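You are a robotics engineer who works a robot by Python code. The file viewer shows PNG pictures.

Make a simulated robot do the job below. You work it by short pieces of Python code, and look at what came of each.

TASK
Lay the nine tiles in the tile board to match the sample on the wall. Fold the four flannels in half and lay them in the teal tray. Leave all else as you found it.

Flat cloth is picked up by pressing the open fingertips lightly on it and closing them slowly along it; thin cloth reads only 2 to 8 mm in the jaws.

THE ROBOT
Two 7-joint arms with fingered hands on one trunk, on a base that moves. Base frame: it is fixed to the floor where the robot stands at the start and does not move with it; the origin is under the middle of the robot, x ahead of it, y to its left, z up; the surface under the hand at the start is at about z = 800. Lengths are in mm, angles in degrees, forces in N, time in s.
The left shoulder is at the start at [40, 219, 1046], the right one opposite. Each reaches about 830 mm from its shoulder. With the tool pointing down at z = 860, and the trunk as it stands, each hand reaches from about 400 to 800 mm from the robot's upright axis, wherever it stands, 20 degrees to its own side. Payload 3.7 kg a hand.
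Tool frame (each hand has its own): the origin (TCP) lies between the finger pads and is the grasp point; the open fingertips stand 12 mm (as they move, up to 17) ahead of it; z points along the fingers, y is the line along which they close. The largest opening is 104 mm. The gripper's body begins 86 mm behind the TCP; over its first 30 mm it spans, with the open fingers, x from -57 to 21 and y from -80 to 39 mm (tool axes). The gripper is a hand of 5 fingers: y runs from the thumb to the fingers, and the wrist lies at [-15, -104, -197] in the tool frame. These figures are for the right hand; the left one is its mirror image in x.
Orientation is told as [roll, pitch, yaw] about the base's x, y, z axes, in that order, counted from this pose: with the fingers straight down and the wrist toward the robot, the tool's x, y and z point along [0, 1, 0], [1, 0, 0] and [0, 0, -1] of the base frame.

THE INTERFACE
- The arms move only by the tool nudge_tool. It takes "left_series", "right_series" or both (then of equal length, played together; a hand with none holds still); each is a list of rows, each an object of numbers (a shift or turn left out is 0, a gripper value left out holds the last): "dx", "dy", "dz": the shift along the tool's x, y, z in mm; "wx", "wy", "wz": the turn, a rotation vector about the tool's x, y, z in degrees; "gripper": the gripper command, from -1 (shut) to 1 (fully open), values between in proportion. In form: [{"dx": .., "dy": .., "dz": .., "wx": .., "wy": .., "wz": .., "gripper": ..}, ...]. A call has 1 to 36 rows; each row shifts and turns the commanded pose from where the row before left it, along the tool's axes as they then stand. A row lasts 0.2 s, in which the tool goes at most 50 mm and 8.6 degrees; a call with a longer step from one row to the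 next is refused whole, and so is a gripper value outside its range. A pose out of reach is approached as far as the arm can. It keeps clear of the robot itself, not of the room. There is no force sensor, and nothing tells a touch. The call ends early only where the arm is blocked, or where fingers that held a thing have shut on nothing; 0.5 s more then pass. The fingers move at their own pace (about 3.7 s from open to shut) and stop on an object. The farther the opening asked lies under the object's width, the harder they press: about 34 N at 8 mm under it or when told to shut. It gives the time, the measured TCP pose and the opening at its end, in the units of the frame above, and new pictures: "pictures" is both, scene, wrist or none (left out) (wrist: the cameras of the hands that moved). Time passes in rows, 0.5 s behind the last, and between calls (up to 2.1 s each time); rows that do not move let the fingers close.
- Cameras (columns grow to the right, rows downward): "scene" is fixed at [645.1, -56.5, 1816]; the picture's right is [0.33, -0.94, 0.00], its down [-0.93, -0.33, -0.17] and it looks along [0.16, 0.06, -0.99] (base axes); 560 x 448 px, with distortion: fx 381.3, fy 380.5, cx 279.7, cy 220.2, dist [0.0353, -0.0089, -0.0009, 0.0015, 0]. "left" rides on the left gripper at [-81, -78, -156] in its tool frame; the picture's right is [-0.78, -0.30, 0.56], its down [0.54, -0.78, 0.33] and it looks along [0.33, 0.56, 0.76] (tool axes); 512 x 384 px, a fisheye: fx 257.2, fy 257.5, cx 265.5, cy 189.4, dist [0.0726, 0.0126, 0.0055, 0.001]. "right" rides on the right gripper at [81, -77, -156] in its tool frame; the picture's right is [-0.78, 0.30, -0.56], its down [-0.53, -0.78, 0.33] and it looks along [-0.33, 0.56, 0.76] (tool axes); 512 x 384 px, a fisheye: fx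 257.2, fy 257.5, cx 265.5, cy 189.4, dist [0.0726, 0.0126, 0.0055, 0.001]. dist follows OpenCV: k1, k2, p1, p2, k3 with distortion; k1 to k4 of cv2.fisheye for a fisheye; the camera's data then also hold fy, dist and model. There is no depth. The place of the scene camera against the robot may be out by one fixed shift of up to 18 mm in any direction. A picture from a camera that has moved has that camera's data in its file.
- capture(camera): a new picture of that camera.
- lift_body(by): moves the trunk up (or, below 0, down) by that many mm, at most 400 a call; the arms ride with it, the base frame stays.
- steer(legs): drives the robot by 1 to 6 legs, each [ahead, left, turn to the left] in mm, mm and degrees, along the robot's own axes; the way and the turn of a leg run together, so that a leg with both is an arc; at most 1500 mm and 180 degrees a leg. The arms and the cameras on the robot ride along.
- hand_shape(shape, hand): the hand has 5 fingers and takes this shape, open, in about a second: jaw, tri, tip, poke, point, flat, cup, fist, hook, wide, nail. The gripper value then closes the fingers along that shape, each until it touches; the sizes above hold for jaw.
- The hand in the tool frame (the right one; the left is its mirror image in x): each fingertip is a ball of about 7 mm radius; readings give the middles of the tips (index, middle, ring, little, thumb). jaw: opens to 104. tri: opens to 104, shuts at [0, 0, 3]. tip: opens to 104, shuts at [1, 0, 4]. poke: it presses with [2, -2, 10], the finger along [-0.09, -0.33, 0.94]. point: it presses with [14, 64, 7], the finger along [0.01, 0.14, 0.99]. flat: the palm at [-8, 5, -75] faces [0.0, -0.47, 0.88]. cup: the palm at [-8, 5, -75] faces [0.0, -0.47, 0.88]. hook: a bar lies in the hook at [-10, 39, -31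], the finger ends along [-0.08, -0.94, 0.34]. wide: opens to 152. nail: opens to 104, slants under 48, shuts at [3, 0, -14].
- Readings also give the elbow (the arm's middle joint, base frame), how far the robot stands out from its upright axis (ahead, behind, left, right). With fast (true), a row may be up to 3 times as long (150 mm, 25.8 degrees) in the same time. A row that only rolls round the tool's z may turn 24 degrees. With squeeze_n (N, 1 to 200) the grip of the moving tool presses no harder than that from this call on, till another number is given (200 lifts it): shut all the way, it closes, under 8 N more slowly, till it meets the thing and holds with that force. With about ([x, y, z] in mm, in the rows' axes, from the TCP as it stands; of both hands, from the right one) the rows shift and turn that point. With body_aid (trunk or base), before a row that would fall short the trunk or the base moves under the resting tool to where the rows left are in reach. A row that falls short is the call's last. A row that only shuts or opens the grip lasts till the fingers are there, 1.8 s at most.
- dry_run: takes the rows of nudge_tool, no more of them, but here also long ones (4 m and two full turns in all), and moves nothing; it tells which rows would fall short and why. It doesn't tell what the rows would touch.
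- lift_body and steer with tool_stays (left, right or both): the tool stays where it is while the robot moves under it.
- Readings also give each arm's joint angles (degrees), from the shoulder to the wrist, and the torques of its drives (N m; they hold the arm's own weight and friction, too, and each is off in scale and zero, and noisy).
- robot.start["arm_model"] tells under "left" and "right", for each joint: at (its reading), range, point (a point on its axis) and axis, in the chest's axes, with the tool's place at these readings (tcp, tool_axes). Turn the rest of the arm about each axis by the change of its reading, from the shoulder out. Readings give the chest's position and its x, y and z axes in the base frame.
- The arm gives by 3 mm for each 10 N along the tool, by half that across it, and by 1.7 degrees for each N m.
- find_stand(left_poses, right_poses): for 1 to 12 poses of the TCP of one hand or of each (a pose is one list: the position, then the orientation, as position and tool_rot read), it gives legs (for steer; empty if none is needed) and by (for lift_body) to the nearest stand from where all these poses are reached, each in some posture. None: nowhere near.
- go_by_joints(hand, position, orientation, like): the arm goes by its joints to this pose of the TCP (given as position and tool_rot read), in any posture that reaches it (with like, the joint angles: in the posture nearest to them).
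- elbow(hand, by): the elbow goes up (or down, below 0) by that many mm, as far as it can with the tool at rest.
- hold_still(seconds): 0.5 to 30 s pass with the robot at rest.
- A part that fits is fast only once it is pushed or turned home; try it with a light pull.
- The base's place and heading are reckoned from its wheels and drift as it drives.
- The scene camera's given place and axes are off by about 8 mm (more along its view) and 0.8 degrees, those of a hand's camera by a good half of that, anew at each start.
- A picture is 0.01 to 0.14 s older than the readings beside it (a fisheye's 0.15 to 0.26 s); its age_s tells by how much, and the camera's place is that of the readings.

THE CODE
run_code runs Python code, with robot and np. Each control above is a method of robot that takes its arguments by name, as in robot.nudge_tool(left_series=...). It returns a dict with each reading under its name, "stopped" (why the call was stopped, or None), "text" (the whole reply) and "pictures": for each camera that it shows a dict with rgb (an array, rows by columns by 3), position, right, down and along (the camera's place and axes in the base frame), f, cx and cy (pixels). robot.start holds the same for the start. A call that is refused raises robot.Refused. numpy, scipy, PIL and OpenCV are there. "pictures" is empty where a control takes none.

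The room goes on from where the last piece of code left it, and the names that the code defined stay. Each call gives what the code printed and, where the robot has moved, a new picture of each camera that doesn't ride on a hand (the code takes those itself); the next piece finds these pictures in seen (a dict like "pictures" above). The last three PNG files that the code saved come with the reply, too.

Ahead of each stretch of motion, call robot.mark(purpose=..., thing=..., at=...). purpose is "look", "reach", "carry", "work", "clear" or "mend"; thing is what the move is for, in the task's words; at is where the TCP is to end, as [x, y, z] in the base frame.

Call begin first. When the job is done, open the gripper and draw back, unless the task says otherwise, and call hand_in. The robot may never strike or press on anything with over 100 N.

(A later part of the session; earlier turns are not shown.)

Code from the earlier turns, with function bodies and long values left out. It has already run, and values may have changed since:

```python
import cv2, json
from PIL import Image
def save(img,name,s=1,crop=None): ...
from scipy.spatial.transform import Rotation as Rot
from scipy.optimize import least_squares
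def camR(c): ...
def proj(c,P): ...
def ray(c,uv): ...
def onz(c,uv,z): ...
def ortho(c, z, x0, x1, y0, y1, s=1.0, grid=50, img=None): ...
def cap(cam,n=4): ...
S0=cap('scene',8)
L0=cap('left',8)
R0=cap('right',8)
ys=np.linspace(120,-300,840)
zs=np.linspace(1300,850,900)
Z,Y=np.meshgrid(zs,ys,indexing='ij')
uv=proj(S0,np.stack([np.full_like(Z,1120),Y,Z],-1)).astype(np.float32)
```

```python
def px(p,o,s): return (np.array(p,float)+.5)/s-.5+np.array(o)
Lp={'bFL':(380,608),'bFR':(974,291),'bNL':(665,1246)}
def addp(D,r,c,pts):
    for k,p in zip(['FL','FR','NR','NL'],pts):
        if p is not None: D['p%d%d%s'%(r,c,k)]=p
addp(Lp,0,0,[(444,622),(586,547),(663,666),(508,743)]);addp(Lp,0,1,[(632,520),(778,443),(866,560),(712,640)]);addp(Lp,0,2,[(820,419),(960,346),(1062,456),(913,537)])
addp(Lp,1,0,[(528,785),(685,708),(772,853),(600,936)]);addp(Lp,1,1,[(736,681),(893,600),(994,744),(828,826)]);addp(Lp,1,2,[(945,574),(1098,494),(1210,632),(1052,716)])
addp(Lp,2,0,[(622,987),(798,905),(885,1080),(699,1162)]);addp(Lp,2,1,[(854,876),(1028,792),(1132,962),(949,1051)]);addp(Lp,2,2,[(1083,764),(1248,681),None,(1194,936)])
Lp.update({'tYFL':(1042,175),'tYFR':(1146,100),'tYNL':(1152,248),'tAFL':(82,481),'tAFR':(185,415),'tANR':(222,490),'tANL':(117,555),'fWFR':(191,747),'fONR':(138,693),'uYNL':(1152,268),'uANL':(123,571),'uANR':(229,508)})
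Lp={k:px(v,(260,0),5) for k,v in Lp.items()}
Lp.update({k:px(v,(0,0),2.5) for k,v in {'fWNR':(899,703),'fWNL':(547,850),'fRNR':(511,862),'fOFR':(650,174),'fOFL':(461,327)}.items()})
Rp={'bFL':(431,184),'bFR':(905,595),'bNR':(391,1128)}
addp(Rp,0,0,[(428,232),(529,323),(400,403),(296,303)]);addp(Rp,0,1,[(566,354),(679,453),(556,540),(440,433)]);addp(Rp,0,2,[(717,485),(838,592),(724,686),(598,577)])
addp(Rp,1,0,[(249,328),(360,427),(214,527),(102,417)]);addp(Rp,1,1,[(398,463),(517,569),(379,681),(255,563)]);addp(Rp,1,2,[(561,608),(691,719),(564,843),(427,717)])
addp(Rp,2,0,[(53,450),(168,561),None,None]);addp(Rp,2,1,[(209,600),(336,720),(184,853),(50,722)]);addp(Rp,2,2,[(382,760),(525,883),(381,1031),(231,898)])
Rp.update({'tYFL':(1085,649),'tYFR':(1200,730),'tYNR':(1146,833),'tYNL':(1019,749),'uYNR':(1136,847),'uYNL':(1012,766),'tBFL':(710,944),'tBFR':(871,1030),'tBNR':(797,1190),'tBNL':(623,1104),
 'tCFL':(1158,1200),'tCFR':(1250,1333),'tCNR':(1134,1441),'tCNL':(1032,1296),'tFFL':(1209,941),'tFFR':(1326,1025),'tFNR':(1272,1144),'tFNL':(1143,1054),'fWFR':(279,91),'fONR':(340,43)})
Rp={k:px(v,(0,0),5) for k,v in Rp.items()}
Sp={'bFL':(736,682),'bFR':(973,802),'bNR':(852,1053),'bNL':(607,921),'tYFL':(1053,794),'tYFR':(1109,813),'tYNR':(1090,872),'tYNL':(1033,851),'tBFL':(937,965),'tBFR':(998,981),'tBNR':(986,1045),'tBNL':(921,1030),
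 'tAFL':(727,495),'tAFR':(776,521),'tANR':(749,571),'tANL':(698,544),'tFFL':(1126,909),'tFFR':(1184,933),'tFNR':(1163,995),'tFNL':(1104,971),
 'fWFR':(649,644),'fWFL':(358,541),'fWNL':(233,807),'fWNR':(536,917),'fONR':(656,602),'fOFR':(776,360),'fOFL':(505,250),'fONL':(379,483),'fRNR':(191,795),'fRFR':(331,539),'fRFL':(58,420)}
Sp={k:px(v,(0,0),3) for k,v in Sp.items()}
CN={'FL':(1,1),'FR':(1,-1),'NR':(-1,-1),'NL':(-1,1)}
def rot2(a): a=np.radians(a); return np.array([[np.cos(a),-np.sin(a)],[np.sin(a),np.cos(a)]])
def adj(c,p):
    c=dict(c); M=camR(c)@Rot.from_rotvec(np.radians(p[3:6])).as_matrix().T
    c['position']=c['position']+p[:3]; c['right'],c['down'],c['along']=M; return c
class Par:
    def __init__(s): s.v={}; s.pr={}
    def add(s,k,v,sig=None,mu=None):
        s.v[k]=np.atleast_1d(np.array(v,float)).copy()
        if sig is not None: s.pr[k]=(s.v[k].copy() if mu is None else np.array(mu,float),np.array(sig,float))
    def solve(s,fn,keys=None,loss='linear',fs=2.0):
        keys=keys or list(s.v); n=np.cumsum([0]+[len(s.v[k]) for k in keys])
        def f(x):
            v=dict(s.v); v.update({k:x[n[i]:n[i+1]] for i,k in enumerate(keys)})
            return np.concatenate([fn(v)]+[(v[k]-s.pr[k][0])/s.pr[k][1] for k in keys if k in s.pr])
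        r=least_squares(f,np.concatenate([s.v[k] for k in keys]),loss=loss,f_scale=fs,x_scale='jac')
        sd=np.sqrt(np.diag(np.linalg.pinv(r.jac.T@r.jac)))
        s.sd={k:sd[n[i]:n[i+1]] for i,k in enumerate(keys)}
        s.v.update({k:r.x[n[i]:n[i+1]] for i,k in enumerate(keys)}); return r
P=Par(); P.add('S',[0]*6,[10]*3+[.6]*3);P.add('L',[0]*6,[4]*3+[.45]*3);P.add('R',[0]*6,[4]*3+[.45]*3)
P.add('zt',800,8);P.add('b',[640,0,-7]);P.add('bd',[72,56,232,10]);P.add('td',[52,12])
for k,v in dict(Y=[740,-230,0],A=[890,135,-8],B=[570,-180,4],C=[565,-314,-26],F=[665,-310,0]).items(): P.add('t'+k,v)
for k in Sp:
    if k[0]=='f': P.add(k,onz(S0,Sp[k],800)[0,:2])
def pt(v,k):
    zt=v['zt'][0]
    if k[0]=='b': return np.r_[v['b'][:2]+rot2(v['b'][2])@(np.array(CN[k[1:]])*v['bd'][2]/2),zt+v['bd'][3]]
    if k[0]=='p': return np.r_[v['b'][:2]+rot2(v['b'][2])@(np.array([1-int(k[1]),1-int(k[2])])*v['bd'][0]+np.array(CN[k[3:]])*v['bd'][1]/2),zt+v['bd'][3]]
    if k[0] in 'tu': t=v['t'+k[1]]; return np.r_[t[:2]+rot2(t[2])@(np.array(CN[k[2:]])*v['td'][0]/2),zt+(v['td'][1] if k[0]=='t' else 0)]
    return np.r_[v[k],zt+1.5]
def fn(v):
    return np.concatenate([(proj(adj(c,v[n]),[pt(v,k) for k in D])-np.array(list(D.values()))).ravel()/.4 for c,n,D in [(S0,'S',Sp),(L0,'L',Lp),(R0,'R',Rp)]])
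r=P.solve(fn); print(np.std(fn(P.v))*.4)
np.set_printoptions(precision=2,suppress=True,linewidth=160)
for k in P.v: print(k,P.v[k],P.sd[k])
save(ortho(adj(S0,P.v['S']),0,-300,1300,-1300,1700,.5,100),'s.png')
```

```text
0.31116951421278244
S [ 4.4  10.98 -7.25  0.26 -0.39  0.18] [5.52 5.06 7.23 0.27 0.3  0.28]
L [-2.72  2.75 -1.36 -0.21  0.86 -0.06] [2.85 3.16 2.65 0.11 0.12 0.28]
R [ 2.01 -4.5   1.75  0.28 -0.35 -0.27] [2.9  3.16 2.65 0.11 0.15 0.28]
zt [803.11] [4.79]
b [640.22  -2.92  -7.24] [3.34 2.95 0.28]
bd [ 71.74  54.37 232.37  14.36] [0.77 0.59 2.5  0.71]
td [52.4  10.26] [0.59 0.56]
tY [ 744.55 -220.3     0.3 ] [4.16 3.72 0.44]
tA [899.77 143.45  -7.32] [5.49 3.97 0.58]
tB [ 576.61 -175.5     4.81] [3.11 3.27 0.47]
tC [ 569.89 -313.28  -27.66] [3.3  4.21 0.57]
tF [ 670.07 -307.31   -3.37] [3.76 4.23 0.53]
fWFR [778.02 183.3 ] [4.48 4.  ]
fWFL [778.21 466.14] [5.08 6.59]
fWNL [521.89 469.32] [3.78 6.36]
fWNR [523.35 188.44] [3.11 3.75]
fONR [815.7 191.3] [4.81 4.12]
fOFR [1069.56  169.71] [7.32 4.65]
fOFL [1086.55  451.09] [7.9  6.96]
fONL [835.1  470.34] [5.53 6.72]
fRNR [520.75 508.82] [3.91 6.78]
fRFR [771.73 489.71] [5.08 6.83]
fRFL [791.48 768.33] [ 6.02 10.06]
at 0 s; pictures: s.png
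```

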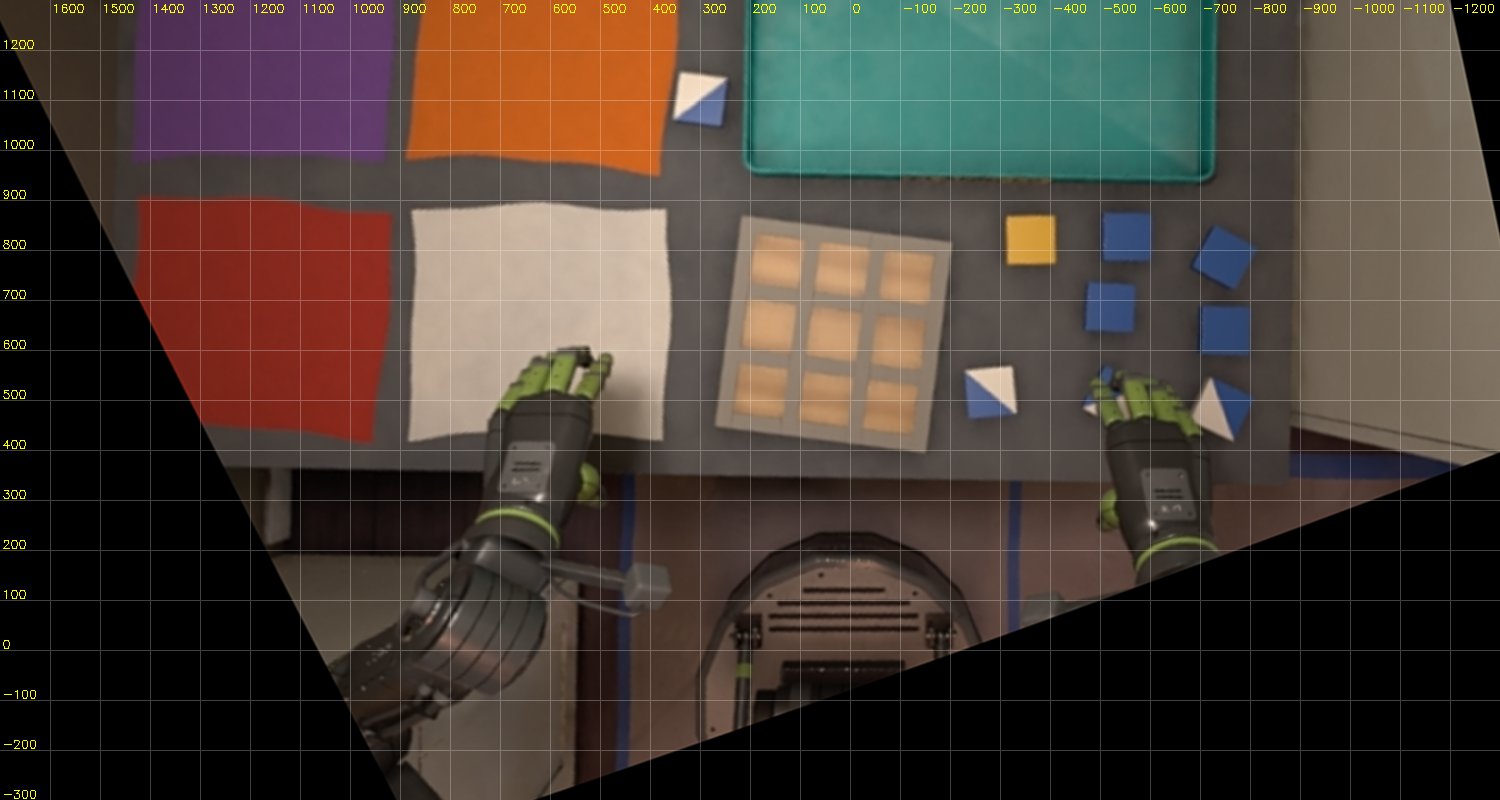

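```python
def gam(im,g=0.55): return (255*(im/255.)**g).astype(np.uint8)
save(gam(S0['rgb']),'s.png',6,(0,230,260,448))
save(gam(L0['rgb']),'l.png',3)
save(gam(R0['rgb']),'r.png',3)
```

```text
at 0 s; pictures: s.png, l.png, r.png
```

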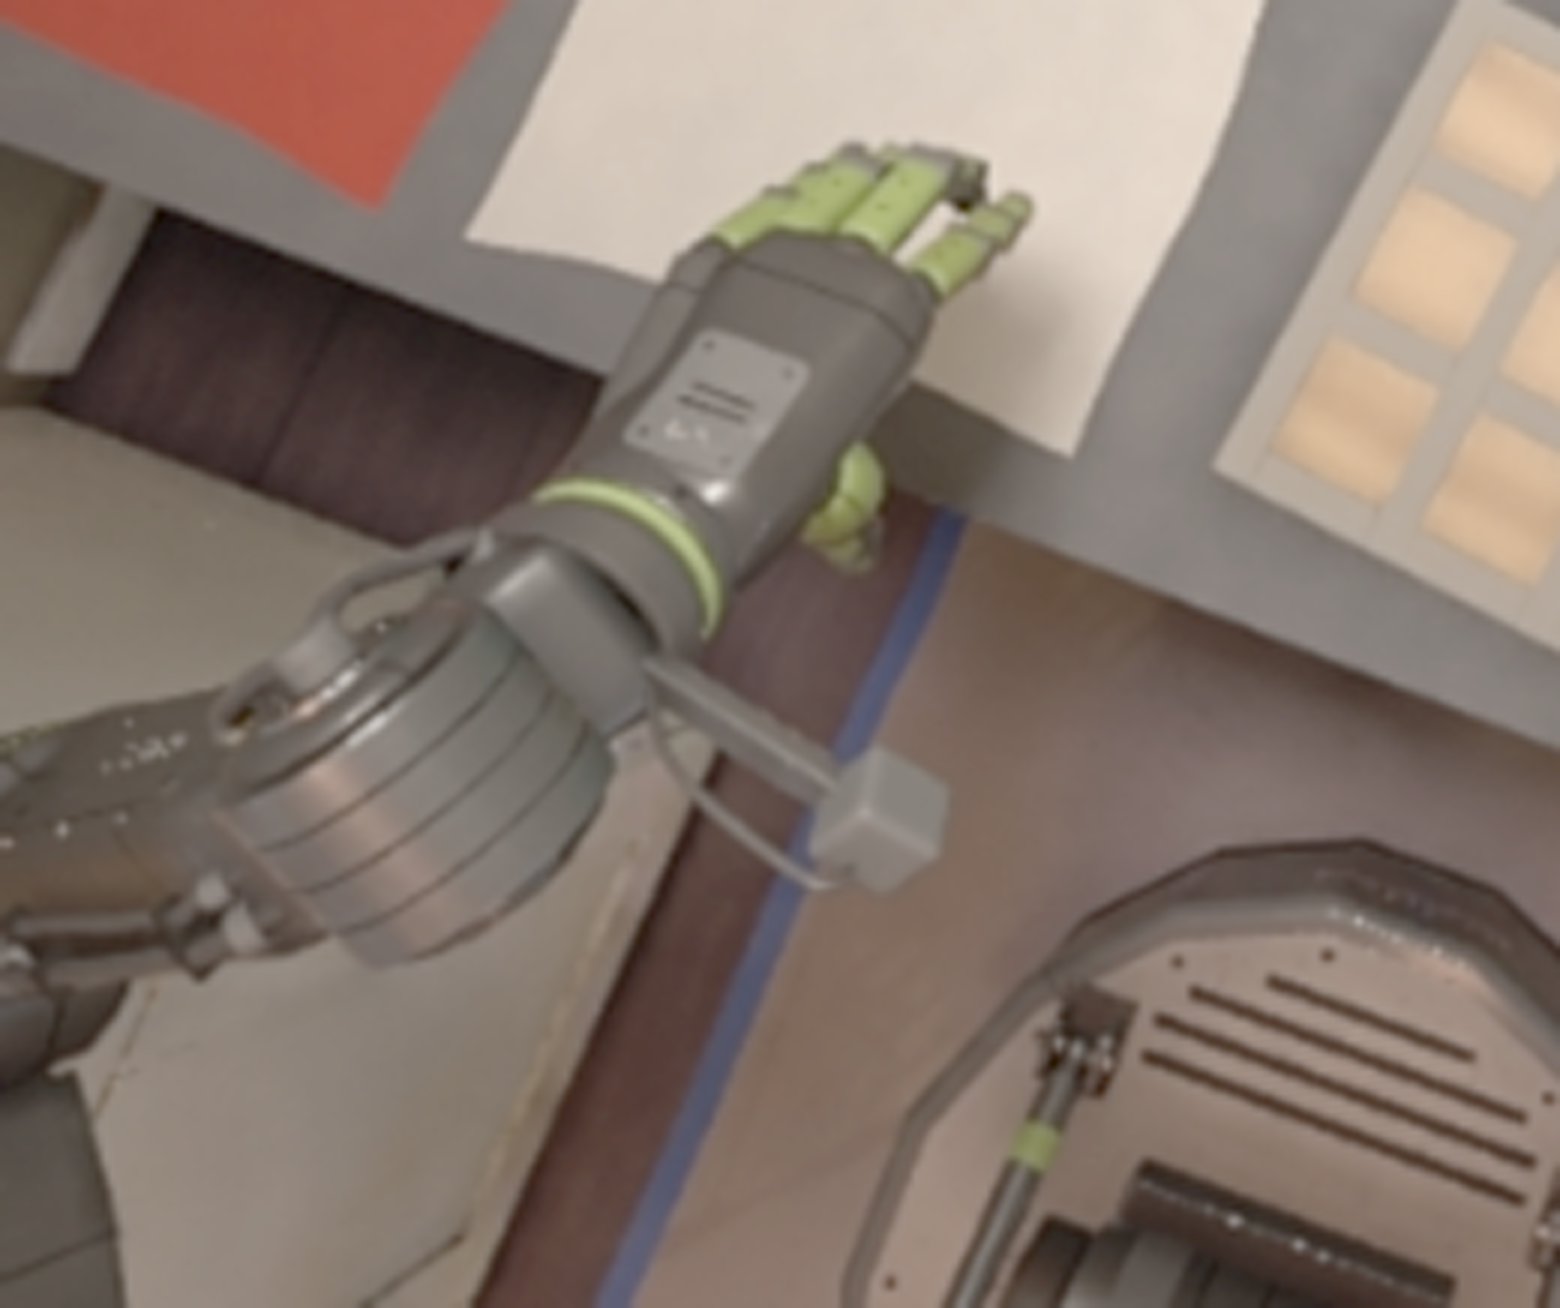

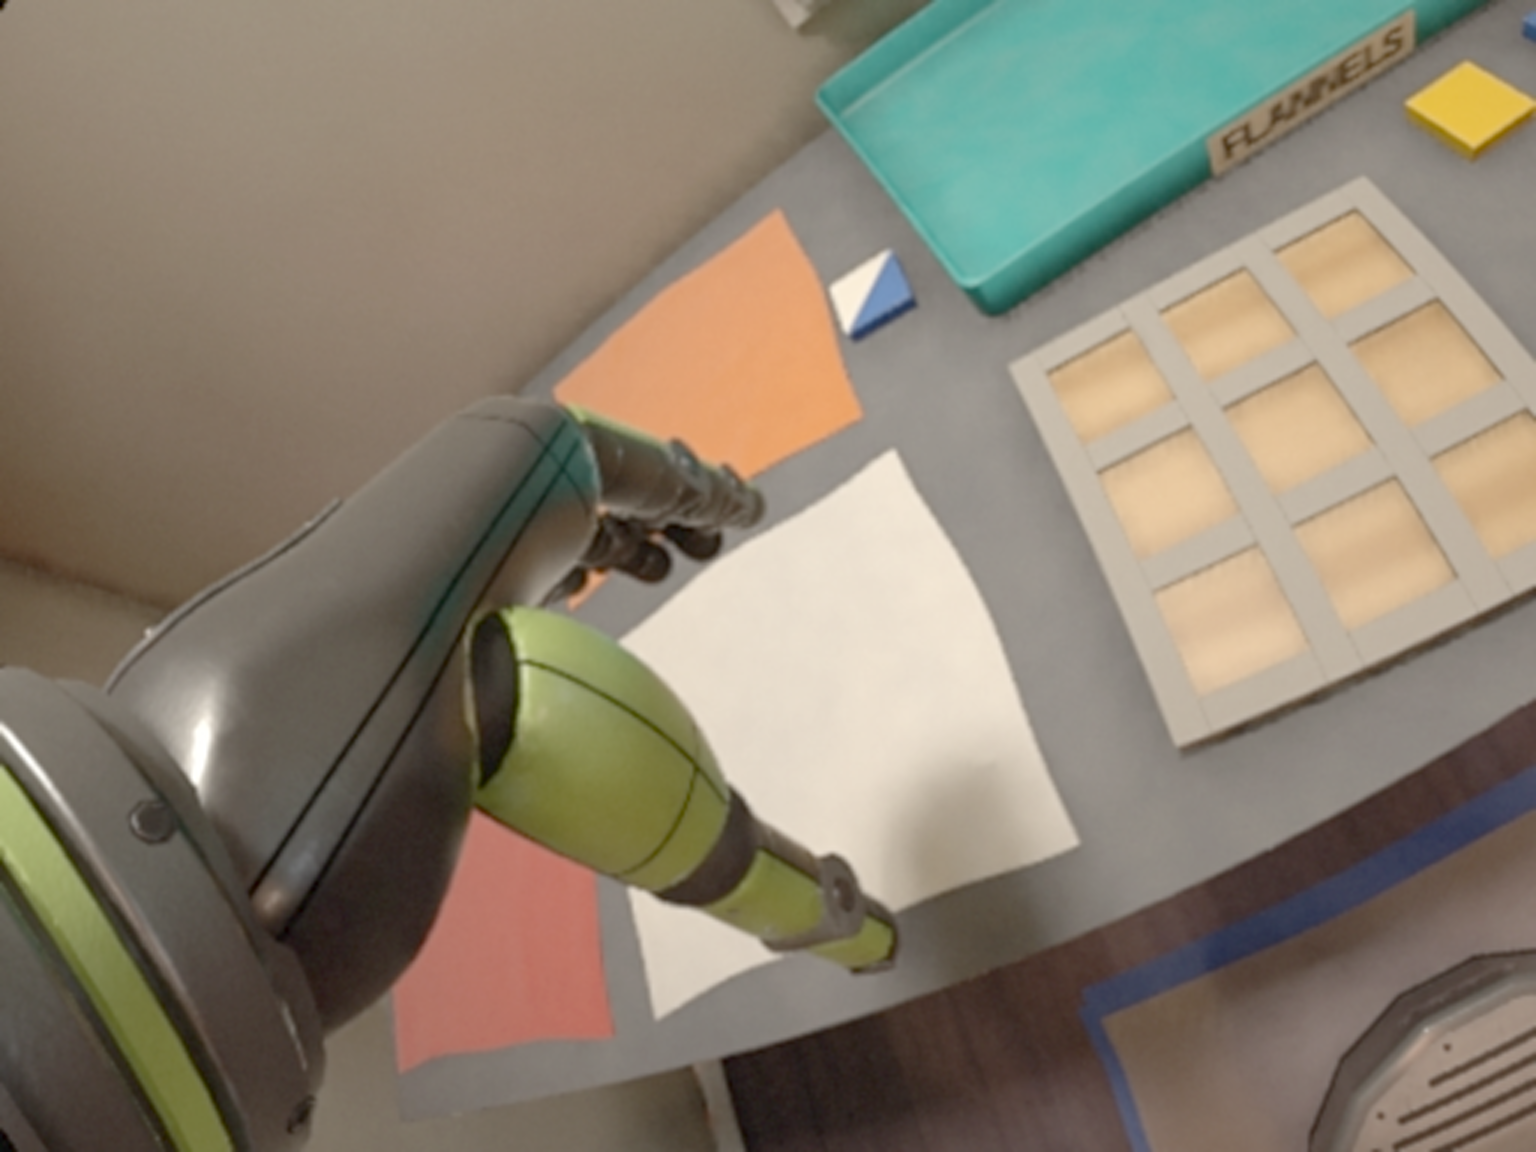

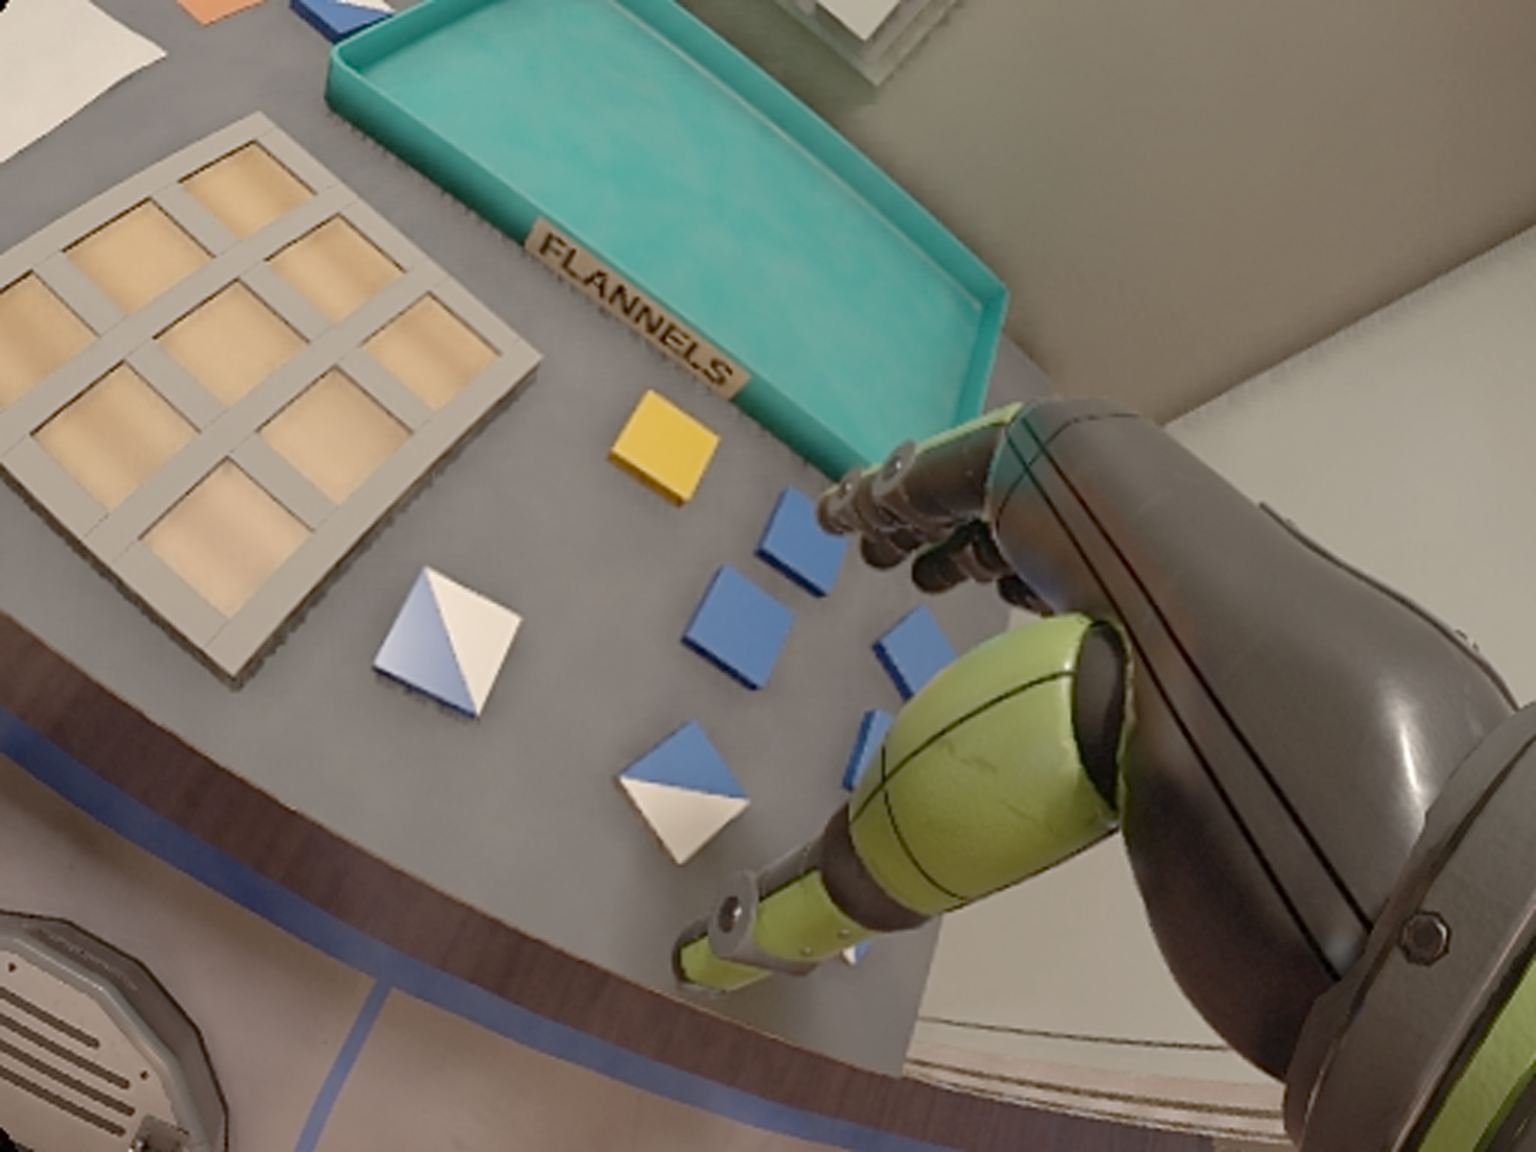

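```python
Sc=adj(S0,P.v['S']);Lc=adj(L0,P.v['L']);Rc=adj(R0,P.v['R'])
def tri(obs):
    A=np.zeros((3,3));b=np.zeros(3)
    for c,u in obs:
        d=ray(c,u)[0];M=np.eye(3)-np.outer(d,d);A+=M;b+=M@c['position']
    X=np.linalg.solve(A,b);return X,[float(np.round(np.linalg.norm(proj(c,X)-u),1)) for c,u in obs]
def vline(c,us): 
    d=ray(c,us); return c['position'][:2],np.degrees(np.arctan2(d[:,1],d[:,0]))
a=vline(Sc,[px((1495,640),(0,0),3),px((1675,570),(0,0),3)]);b=vline(Rc,[px((1168,425),(0,0),3),px((1530,225),(0,0),3)]);print(a,b)
def isect(a,b):
    d1=rot2(a[1].mean())@[1,0];d2=rot2(b[1].mean())@[1,0];t=np.linalg.solve(np.c_[d1,-d2],b[0]-a[0]);return a[0]+d1*t[0]
print('wall corner',isect(a,b))
a=vline(Sc,[px((1340,1200),(0,0),3),px((1600,1340),(0,0),3)]);b=vline(Rc,[px((905,1075),(0,0),3),px((1280,1140),(0,0),3)]);print(a,b,isect(a,b))
print('tray rim NL',tri([(Sc,px((766,634),(0,0),3)),(Lc,px((312,470),(260,0),5)),(Rc,px((558,90),(0,0),5))]))
print('tray rim FR',tri([(Sc,px((1415,506),(0,0),3)),(Rc,px((1005,292),(0,0),3))]))
print('tray rim FL',tri([(Sc,px((884,324),(0,0),3)),(Lc,px((62,160),(260,0),5))]))
print('sample corner',tri([(Sc,px((1205,378),(0,0),3)),(Rc,px((1460,143),(0,0),5))]),tri([(Sc,px((1173,373),(0,0),3)),(Rc,px((1442,67),(0,0),5))]))
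print('cabinet',onz(Sc,[px(p,(0,230),6) for p in [(45,405),(410,555),(715,750),(470,1305)]],0))
print('base',onz(Sc,[px(p,(0,230),6) for p in [(1360,840),(850,1290)]],200))
save(ortho(Sc,813,470,830,-540,130,2.4),'s.png')
print(robot.find_stand(left_poses=[[900,143,815,0,0,-7],[720,60,830,0,0,-7]],right_poses=[[745,-330,815,0,0,0],[720,-440,815,0,0,-30],[560,-80,830,0,0,-7],[578,60,830,0,0,-7],[710,-10,830,0,0,-7],[550,-445,815,0,0,-29]]))
```

```text
(array([649.5 , -45.52]), array([-51.18, -50.73])) (array([ 461.71, -171.  ]), array([-35.73, -35.51]))
wall corner [1153.08 -666.39]
(array([649.5 , -45.52]), array([-103.58, -101.78])) (array([ 461.71, -171.  ]), array([-88.01, -88.05])) [ 482.84 -786.19]
tray rim NL (array([816.19,  85.5 , 845.15]), [1.1, 2.1, 0.6])
tray rim FR (array([1113.11, -412.33,  837.39]), [0.3, 0.3])
tray rim FL (array([1121.45,   83.34,  838.65]), [0.3, 0.3])
sample corner (array([1138.81, -196.85,  891.81]), [0.0, 0.0]) (array([1116.27, -165.1 ,  925.75]), [0.2, 0.2])
cabinet [[ 196.59 1128.21   -0.  ]
 [ 186.41  819.51   -0.  ]
 [ 132.86  544.14    0.  ]
 [-269.67  552.2    -0.  ]]
base [[279.63  52.74 200.  ]
 [-81.24 262.04 200.  ]]
{'stopped': None, 'text': 'legs: [[225.0, 0.0, 0.0], [0.0, 0.0, -15.0]]\nby: 0.0', 'legs': [[225.0, 0.0, 0.0], [0.0, 0.0, -15.0]], 'by': 0.0, 'pictures': {}}
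at 0 s; pictures: scene, s.png
```

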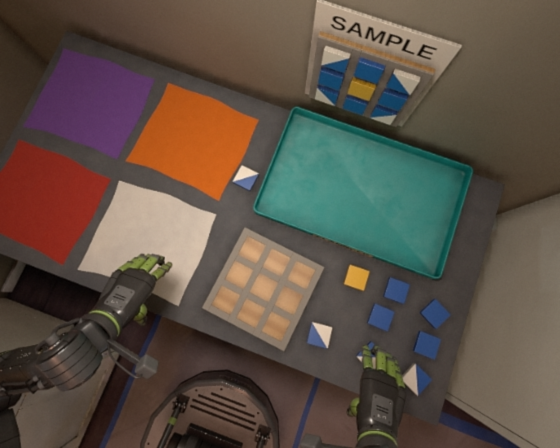

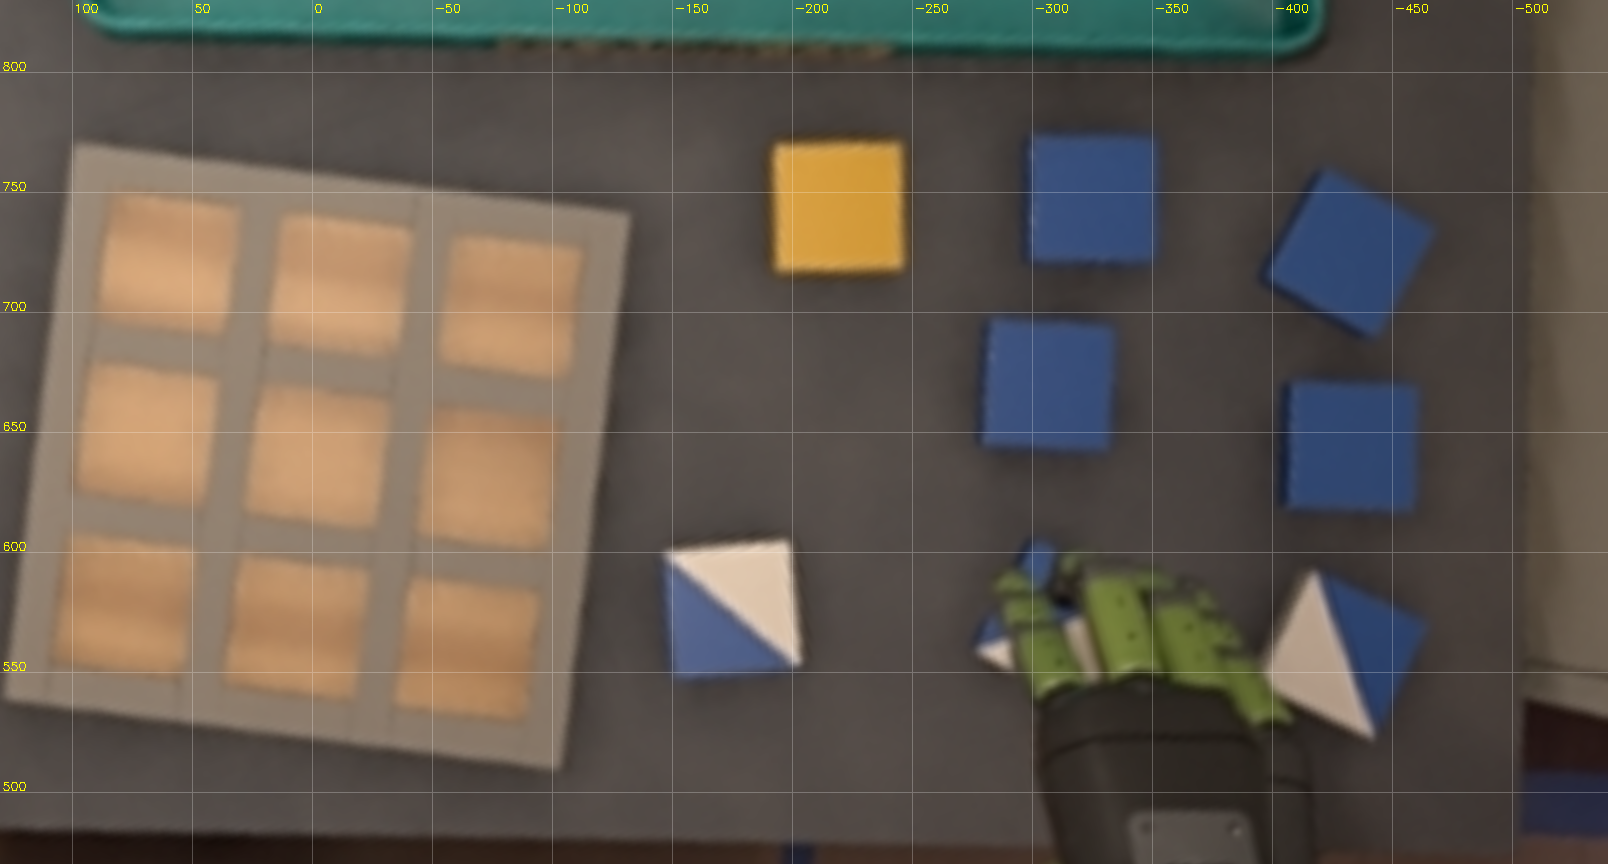

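```python
AM=robot.start['arm_model']
R_0=np.array([[0,1,0],[1,0,0],[0,0,-1]],float).T
def RT(rpy): return Rot.from_euler('xyz',rpy,degrees=True).as_matrix()@R_0
def RPY(R): return Rot.from_matrix(R@R_0.T).as_euler('xyz',degrees=True)
def rv(a,t):
    K=np.array([[0,-a[2],a[1]],[a[2],0,-a[0]],[-a[1],a[0],0]]); return np.eye(3)+np.sin(t)*K+(1-np.cos(t))*K@K
def fk(h,q):
    m=AM[h]; R=np.eye(3);t=np.zeros(3);pts=[];axs=[]
    for i in range(7):
        a=np.array(m['axis'][i]);a=a/np.linalg.norm(a);p=np.array(m['point'][i])
        pts.append(R@p+t);axs.append(R@a)
        Ri=rv(a,np.radians(q[i]-m['at'][i])); t=R@(p-Ri@p)+t; R=R@Ri
    return R@np.array(m['tcp'])+t, R@np.array(m['tool_axes']).T, np.array(pts), np.array(axs)
def ik(h,pos,rpy,base=(0,0,0),cz=1046,q0=None,margin=3):
    Rb=rv(np.array([0,0,1.]),np.radians(base[2])); p=Rb.T@(np.array(pos,float)-[base[0],base[1],cz])-[5,0,0]; Rt=Rb.T@RT(rpy)
    rg=np.array(AM[h]['range']); q=np.array(AM[h]['at'] if q0 is None else q0,float)
    for it in range(120):
        x,R,pts,ax=fk(h,q); e=np.r_[p-x,200*Rot.from_matrix(Rt@R.T).as_rotvec()]
        if np.linalg.norm(e)<.3: break
        J=np.r_[np.cross(ax,x-pts).T,200*ax.T]
        for _ in range(2):
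            dq=np.degrees(J.T@np.linalg.solve(J@J.T+200*np.eye(6),e))
            blk=((q<=rg[:,0]+margin)&(dq<0))|((q>=rg[:,1]-margin)&(dq>0)); J[:,blk]=0
        dq*=min(1,10/np.abs(dq).max()); q=np.clip(q+dq,rg[:,0]+margin,rg[:,1]-margin)
    return np.linalg.norm(e),q,Rb@pts[3]+[base[0],base[1],cz]
for base in [(150,0,0),(180,0,0),(200,0,0)]:
  print(base)
  for h,p,y in [('left',[900,143,812],-7),('left',[900,143,880],-7),('left',[720,60,825],-7),('right',[745,-325,812],0),('right',[720,-435,812],-30),('right',[557,-435,812],-22),('right',[560,-65,825],-7),('right',[578,78,825],-7),('right',[578,78,880],-7),('right',[650,68,825],-7),('right',[710,6,825],-7)]:
    e,q,el=ik(h,p,[0,0,y],base); print(h,p,y,round(e,1),q.round(),el.round())
```

```text
(150, 0, 0)
left [900, 143, 812] -7 0.2 [ 82.   3. -60.  19.  55. -55.   7.] [ 504.  220. 1012.]
left [900, 143, 880] -7 0.3 [ 88.   4. -59.  20.  56. -61.   7.] [ 506.  222. 1046.]
left [720, 60, 825] -7 0.0 [ 70.  24. -67.  94.  42. -83.  54.] [469. 334. 954.]
right [745, -325, 812] 0 0.0 [  59.   52.  -51.   88. -127.   70. -151.] [ 373. -458.  951.]
right [720, -435, 812] -30 0.0 [  57.   60.  -50.   88. -135.   77. -127.] [ 341. -485.  964.]
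right [557, -435, 812] -22 0.0 [  40.   95.  -51.  123. -126.   59. -116.] [ 190. -536. 1063.]
right [560, -65, 825] -7 0.0 [  66.   27.  -71.  128. -142.  112.  -92.] [ 456. -347.  933.]
right [578, 78, 825] -7 0.1 [  72.    2.  -78.  104. -144.  111.  -87.] [ 491. -208.  952.]
right [578, 78, 880] -7 0.1 [  83.    2.  -78.  104. -132.  111.  -83.] [ 504. -208. 1013.]
right [650, 68, 825] -7 0.0 [  71.    3.  -73.   92. -147.  103.  -99.] [ 490. -214.  949.]
right [710, 6, 825] -7 0.3 [  71.   10.  -69.   88. -146.   95. -109.] [ 488. -258.  950.]
(180, 0, 0)
left [900, 143, 812] -7 0.0 [ 76.  14. -63.  45.  51. -62.  21.] [523. 281. 983.]
left [900, 143, 880] -7 0.1 [ 83.  14. -61.  45.  53. -69.  20.] [ 528.  281. 1016.]
left [720, 60, 825] -7 0.0 [ 69.  27. -68. 101.  42. -86.  58.] [493. 345. 950.]
right [745, -325, 812] 0 0.0 [  56.   56.  -50.   96. -127.   71. -147.] [ 381. -475.  953.]
right [720, -435, 812] -30 0.0 [  54.   65.  -49.   96. -134.   77. -124.] [ 345. -500.  971.]
right [557, -435, 812] -22 0.0 [  40.  102.  -55.  128. -127.   55. -112.] [ 196. -533. 1090.]
right [560, -65, 825] -7 0.0 [  72.   28.  -79.  134. -137.  112.  -82.] [ 494. -351.  961.]
right [578, 78, 825] -7 0.0 [  77.    2.  -84.  109. -137.  112.  -78.] [ 527. -208.  976.]
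right [578, 78, 880] -7 0.0 [  87.    1.  -82.  109. -126.  111.  -75.] [ 535. -206. 1033.]
right [650, 68, 825] -7 0.0 [  70.    3.  -74.   98. -147.  107.  -95.] [ 519. -216.  945.]
right [710, 6, 825] -7 0.0 [  70.   12.  -70.   95. -146.   99. -105.] [ 515. -266.  945.]
(200, 0, 0)
left [900, 143, 812] -7 0.0 [ 74.  19. -63.  55.  50. -65.  26.] [535. 305. 973.]
left [900, 143, 880] -7 0.1 [ 81.  19. -61.  56.  52. -72.  25.] [ 541.  304. 1006.]
left [720, 60, 825] -7 0.0 [ 68.  28. -68. 106.  41. -89.  61.] [509. 352. 947.]
right [745, -325, 812] 0 0.0 [  54.   60.  -49.  101. -126.   71. -145.] [ 386. -485.  956.]
right [720, -435, 812] -30 0.0 [  52.   69.  -49.  101. -133.   77. -122.] [ 348. -509.  977.]
right [557, -435, 812] -22 0.0 [  41.  106.  -58.  132. -128.   52. -110.] [ 200. -529. 1107.]
right [560, -65, 825] -7 0.1 [  76.   28.  -83.  137. -134.  112.  -75.] [ 520. -349.  979.]
right [578, 78, 825] -7 0.0 [  80.    1.  -87.  112. -133.  112.  -72.] [ 550. -204.  991.]
right [578, 78, 880] -7 0.0 [  89.    1.  -84.  112. -123.  112.  -70.] [ 555. -202. 1045.]
right [650, 68, 825] -7 0.0 [  70.    3.  -75.  102. -147.  110.  -92.] [ 538. -216.  942.]
right [710, 6, 825] -7 0.0 [  69.   13.  -70.   99. -146.  102. -103.] [ 533. -271.  942.]
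at 0 s; pictures: none, as the robot has not moved
```

```python
ST={'r':robot.start}; LOG=[]
def upd(r):
    if 'left_position' in r: ST['r']=r; LOG.append({k:v for k,v in r.items() if k!='pictures'})
    if r.get('stopped'): print('STOPPED',r['stopped'])
    return r
def pose(h): r=ST['r']; return np.array(r[h+'_position'],float),RT(r[h+'_tool_rot'])
def show(h):
    r=ST['r']; print(h,'t',r['time_s'],r[h+'_position'],r[h+'_tool_rot'],'open',r[h+'_opening'],'\n  tips',r[h+'_fingertips'],'\n  q',r[h+'_joint angles'],'tq',r[h+'_joint torques'],'elb',r[h+'_elbow'])
robot.mark(purpose='reach',thing='tiles',at=[718,-186,1015])
upd(robot.hand_shape(shape='tri',hand='right'));upd(robot.hand_shape(shape='tri',hand='left'))
r=upd(robot.steer(legs=[[180,60,0]])); print(r['text'])
def view(cam,n=6):
    c=cap(cam,n); c['cam']=cam; r=ST['r']
    if cam!='scene': c['tp'],c['tR']=pose(cam); c['tips']=np.array(r[cam+'_fingertips'])
    return c
S1=view('scene');L1=view('left');R1=view('right')
save(S1['rgb'],'s.png',3);save(L1['rgb'],'l.png',2.5);save(R1['rgb'],'r.png',2.5)
```

```text
time_s: 4.0
left_position: [742.3, 249.9, 1023.1]
left_tool_rot: [-0.1, -0.1, 0.5]
left_opening: 102.1
left_shape: tri
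left_fingertips: [[-8.2, 58.1, 2.9], [9.5, 58.9, 4.0], [25.1, -7.4, -55.0], [35.6, -8.8, -60.8], [0.3, -59.7, 2.2]]
left_joint angles: [88.9, 36.3, -54.2, 93.1, 59.9, -101.0, 44.6]
left_joint torques: [14.63, 0.64, 5.19, 0.55, -0.39, 0.42, 0.03]
left_elbow: [487.0, 454.2, 1053.2]
right_position: [718.9, -185.9, 1014.9]
right_tool_rot: [-0.1, 0.5, 0.5]
right_opening: 102.1
right_shape: tri
right_fingertips: [[7.8, 57.5, 3.0], [-8.2, 58.7, 3.0], [-24.9, -7.4, -54.8], [-35.8, -8.3, -61.9], [0.1, -59.7, 1.4]]
right_joint angles: [83.4, 44.5, -47.2, 98.5, -118.1, 102.2, -140.9]
right_joint torques: [14.97, 1.65, 4.11, 1.23, -0.28, -0.34, 0.13]
right_elbow: [458.0, -371.1, 1033.1]
trunk travel left (down, up): [-283.0, 188.0]
robot x, y, heading: [180.3, 59.8, -0.3]
stands out: [640.0, 400.0, 470.0, 510.0]
chest position: [184.1, 59.9, 1045.9]
chest axes: [[1.0, 0.0, -0.0022], [0.0, 1.0, 0.0002], [0.0022, -0.0002, 1.0]]
at 4 s; pictures: scene, s.png, l.png, r.png
```

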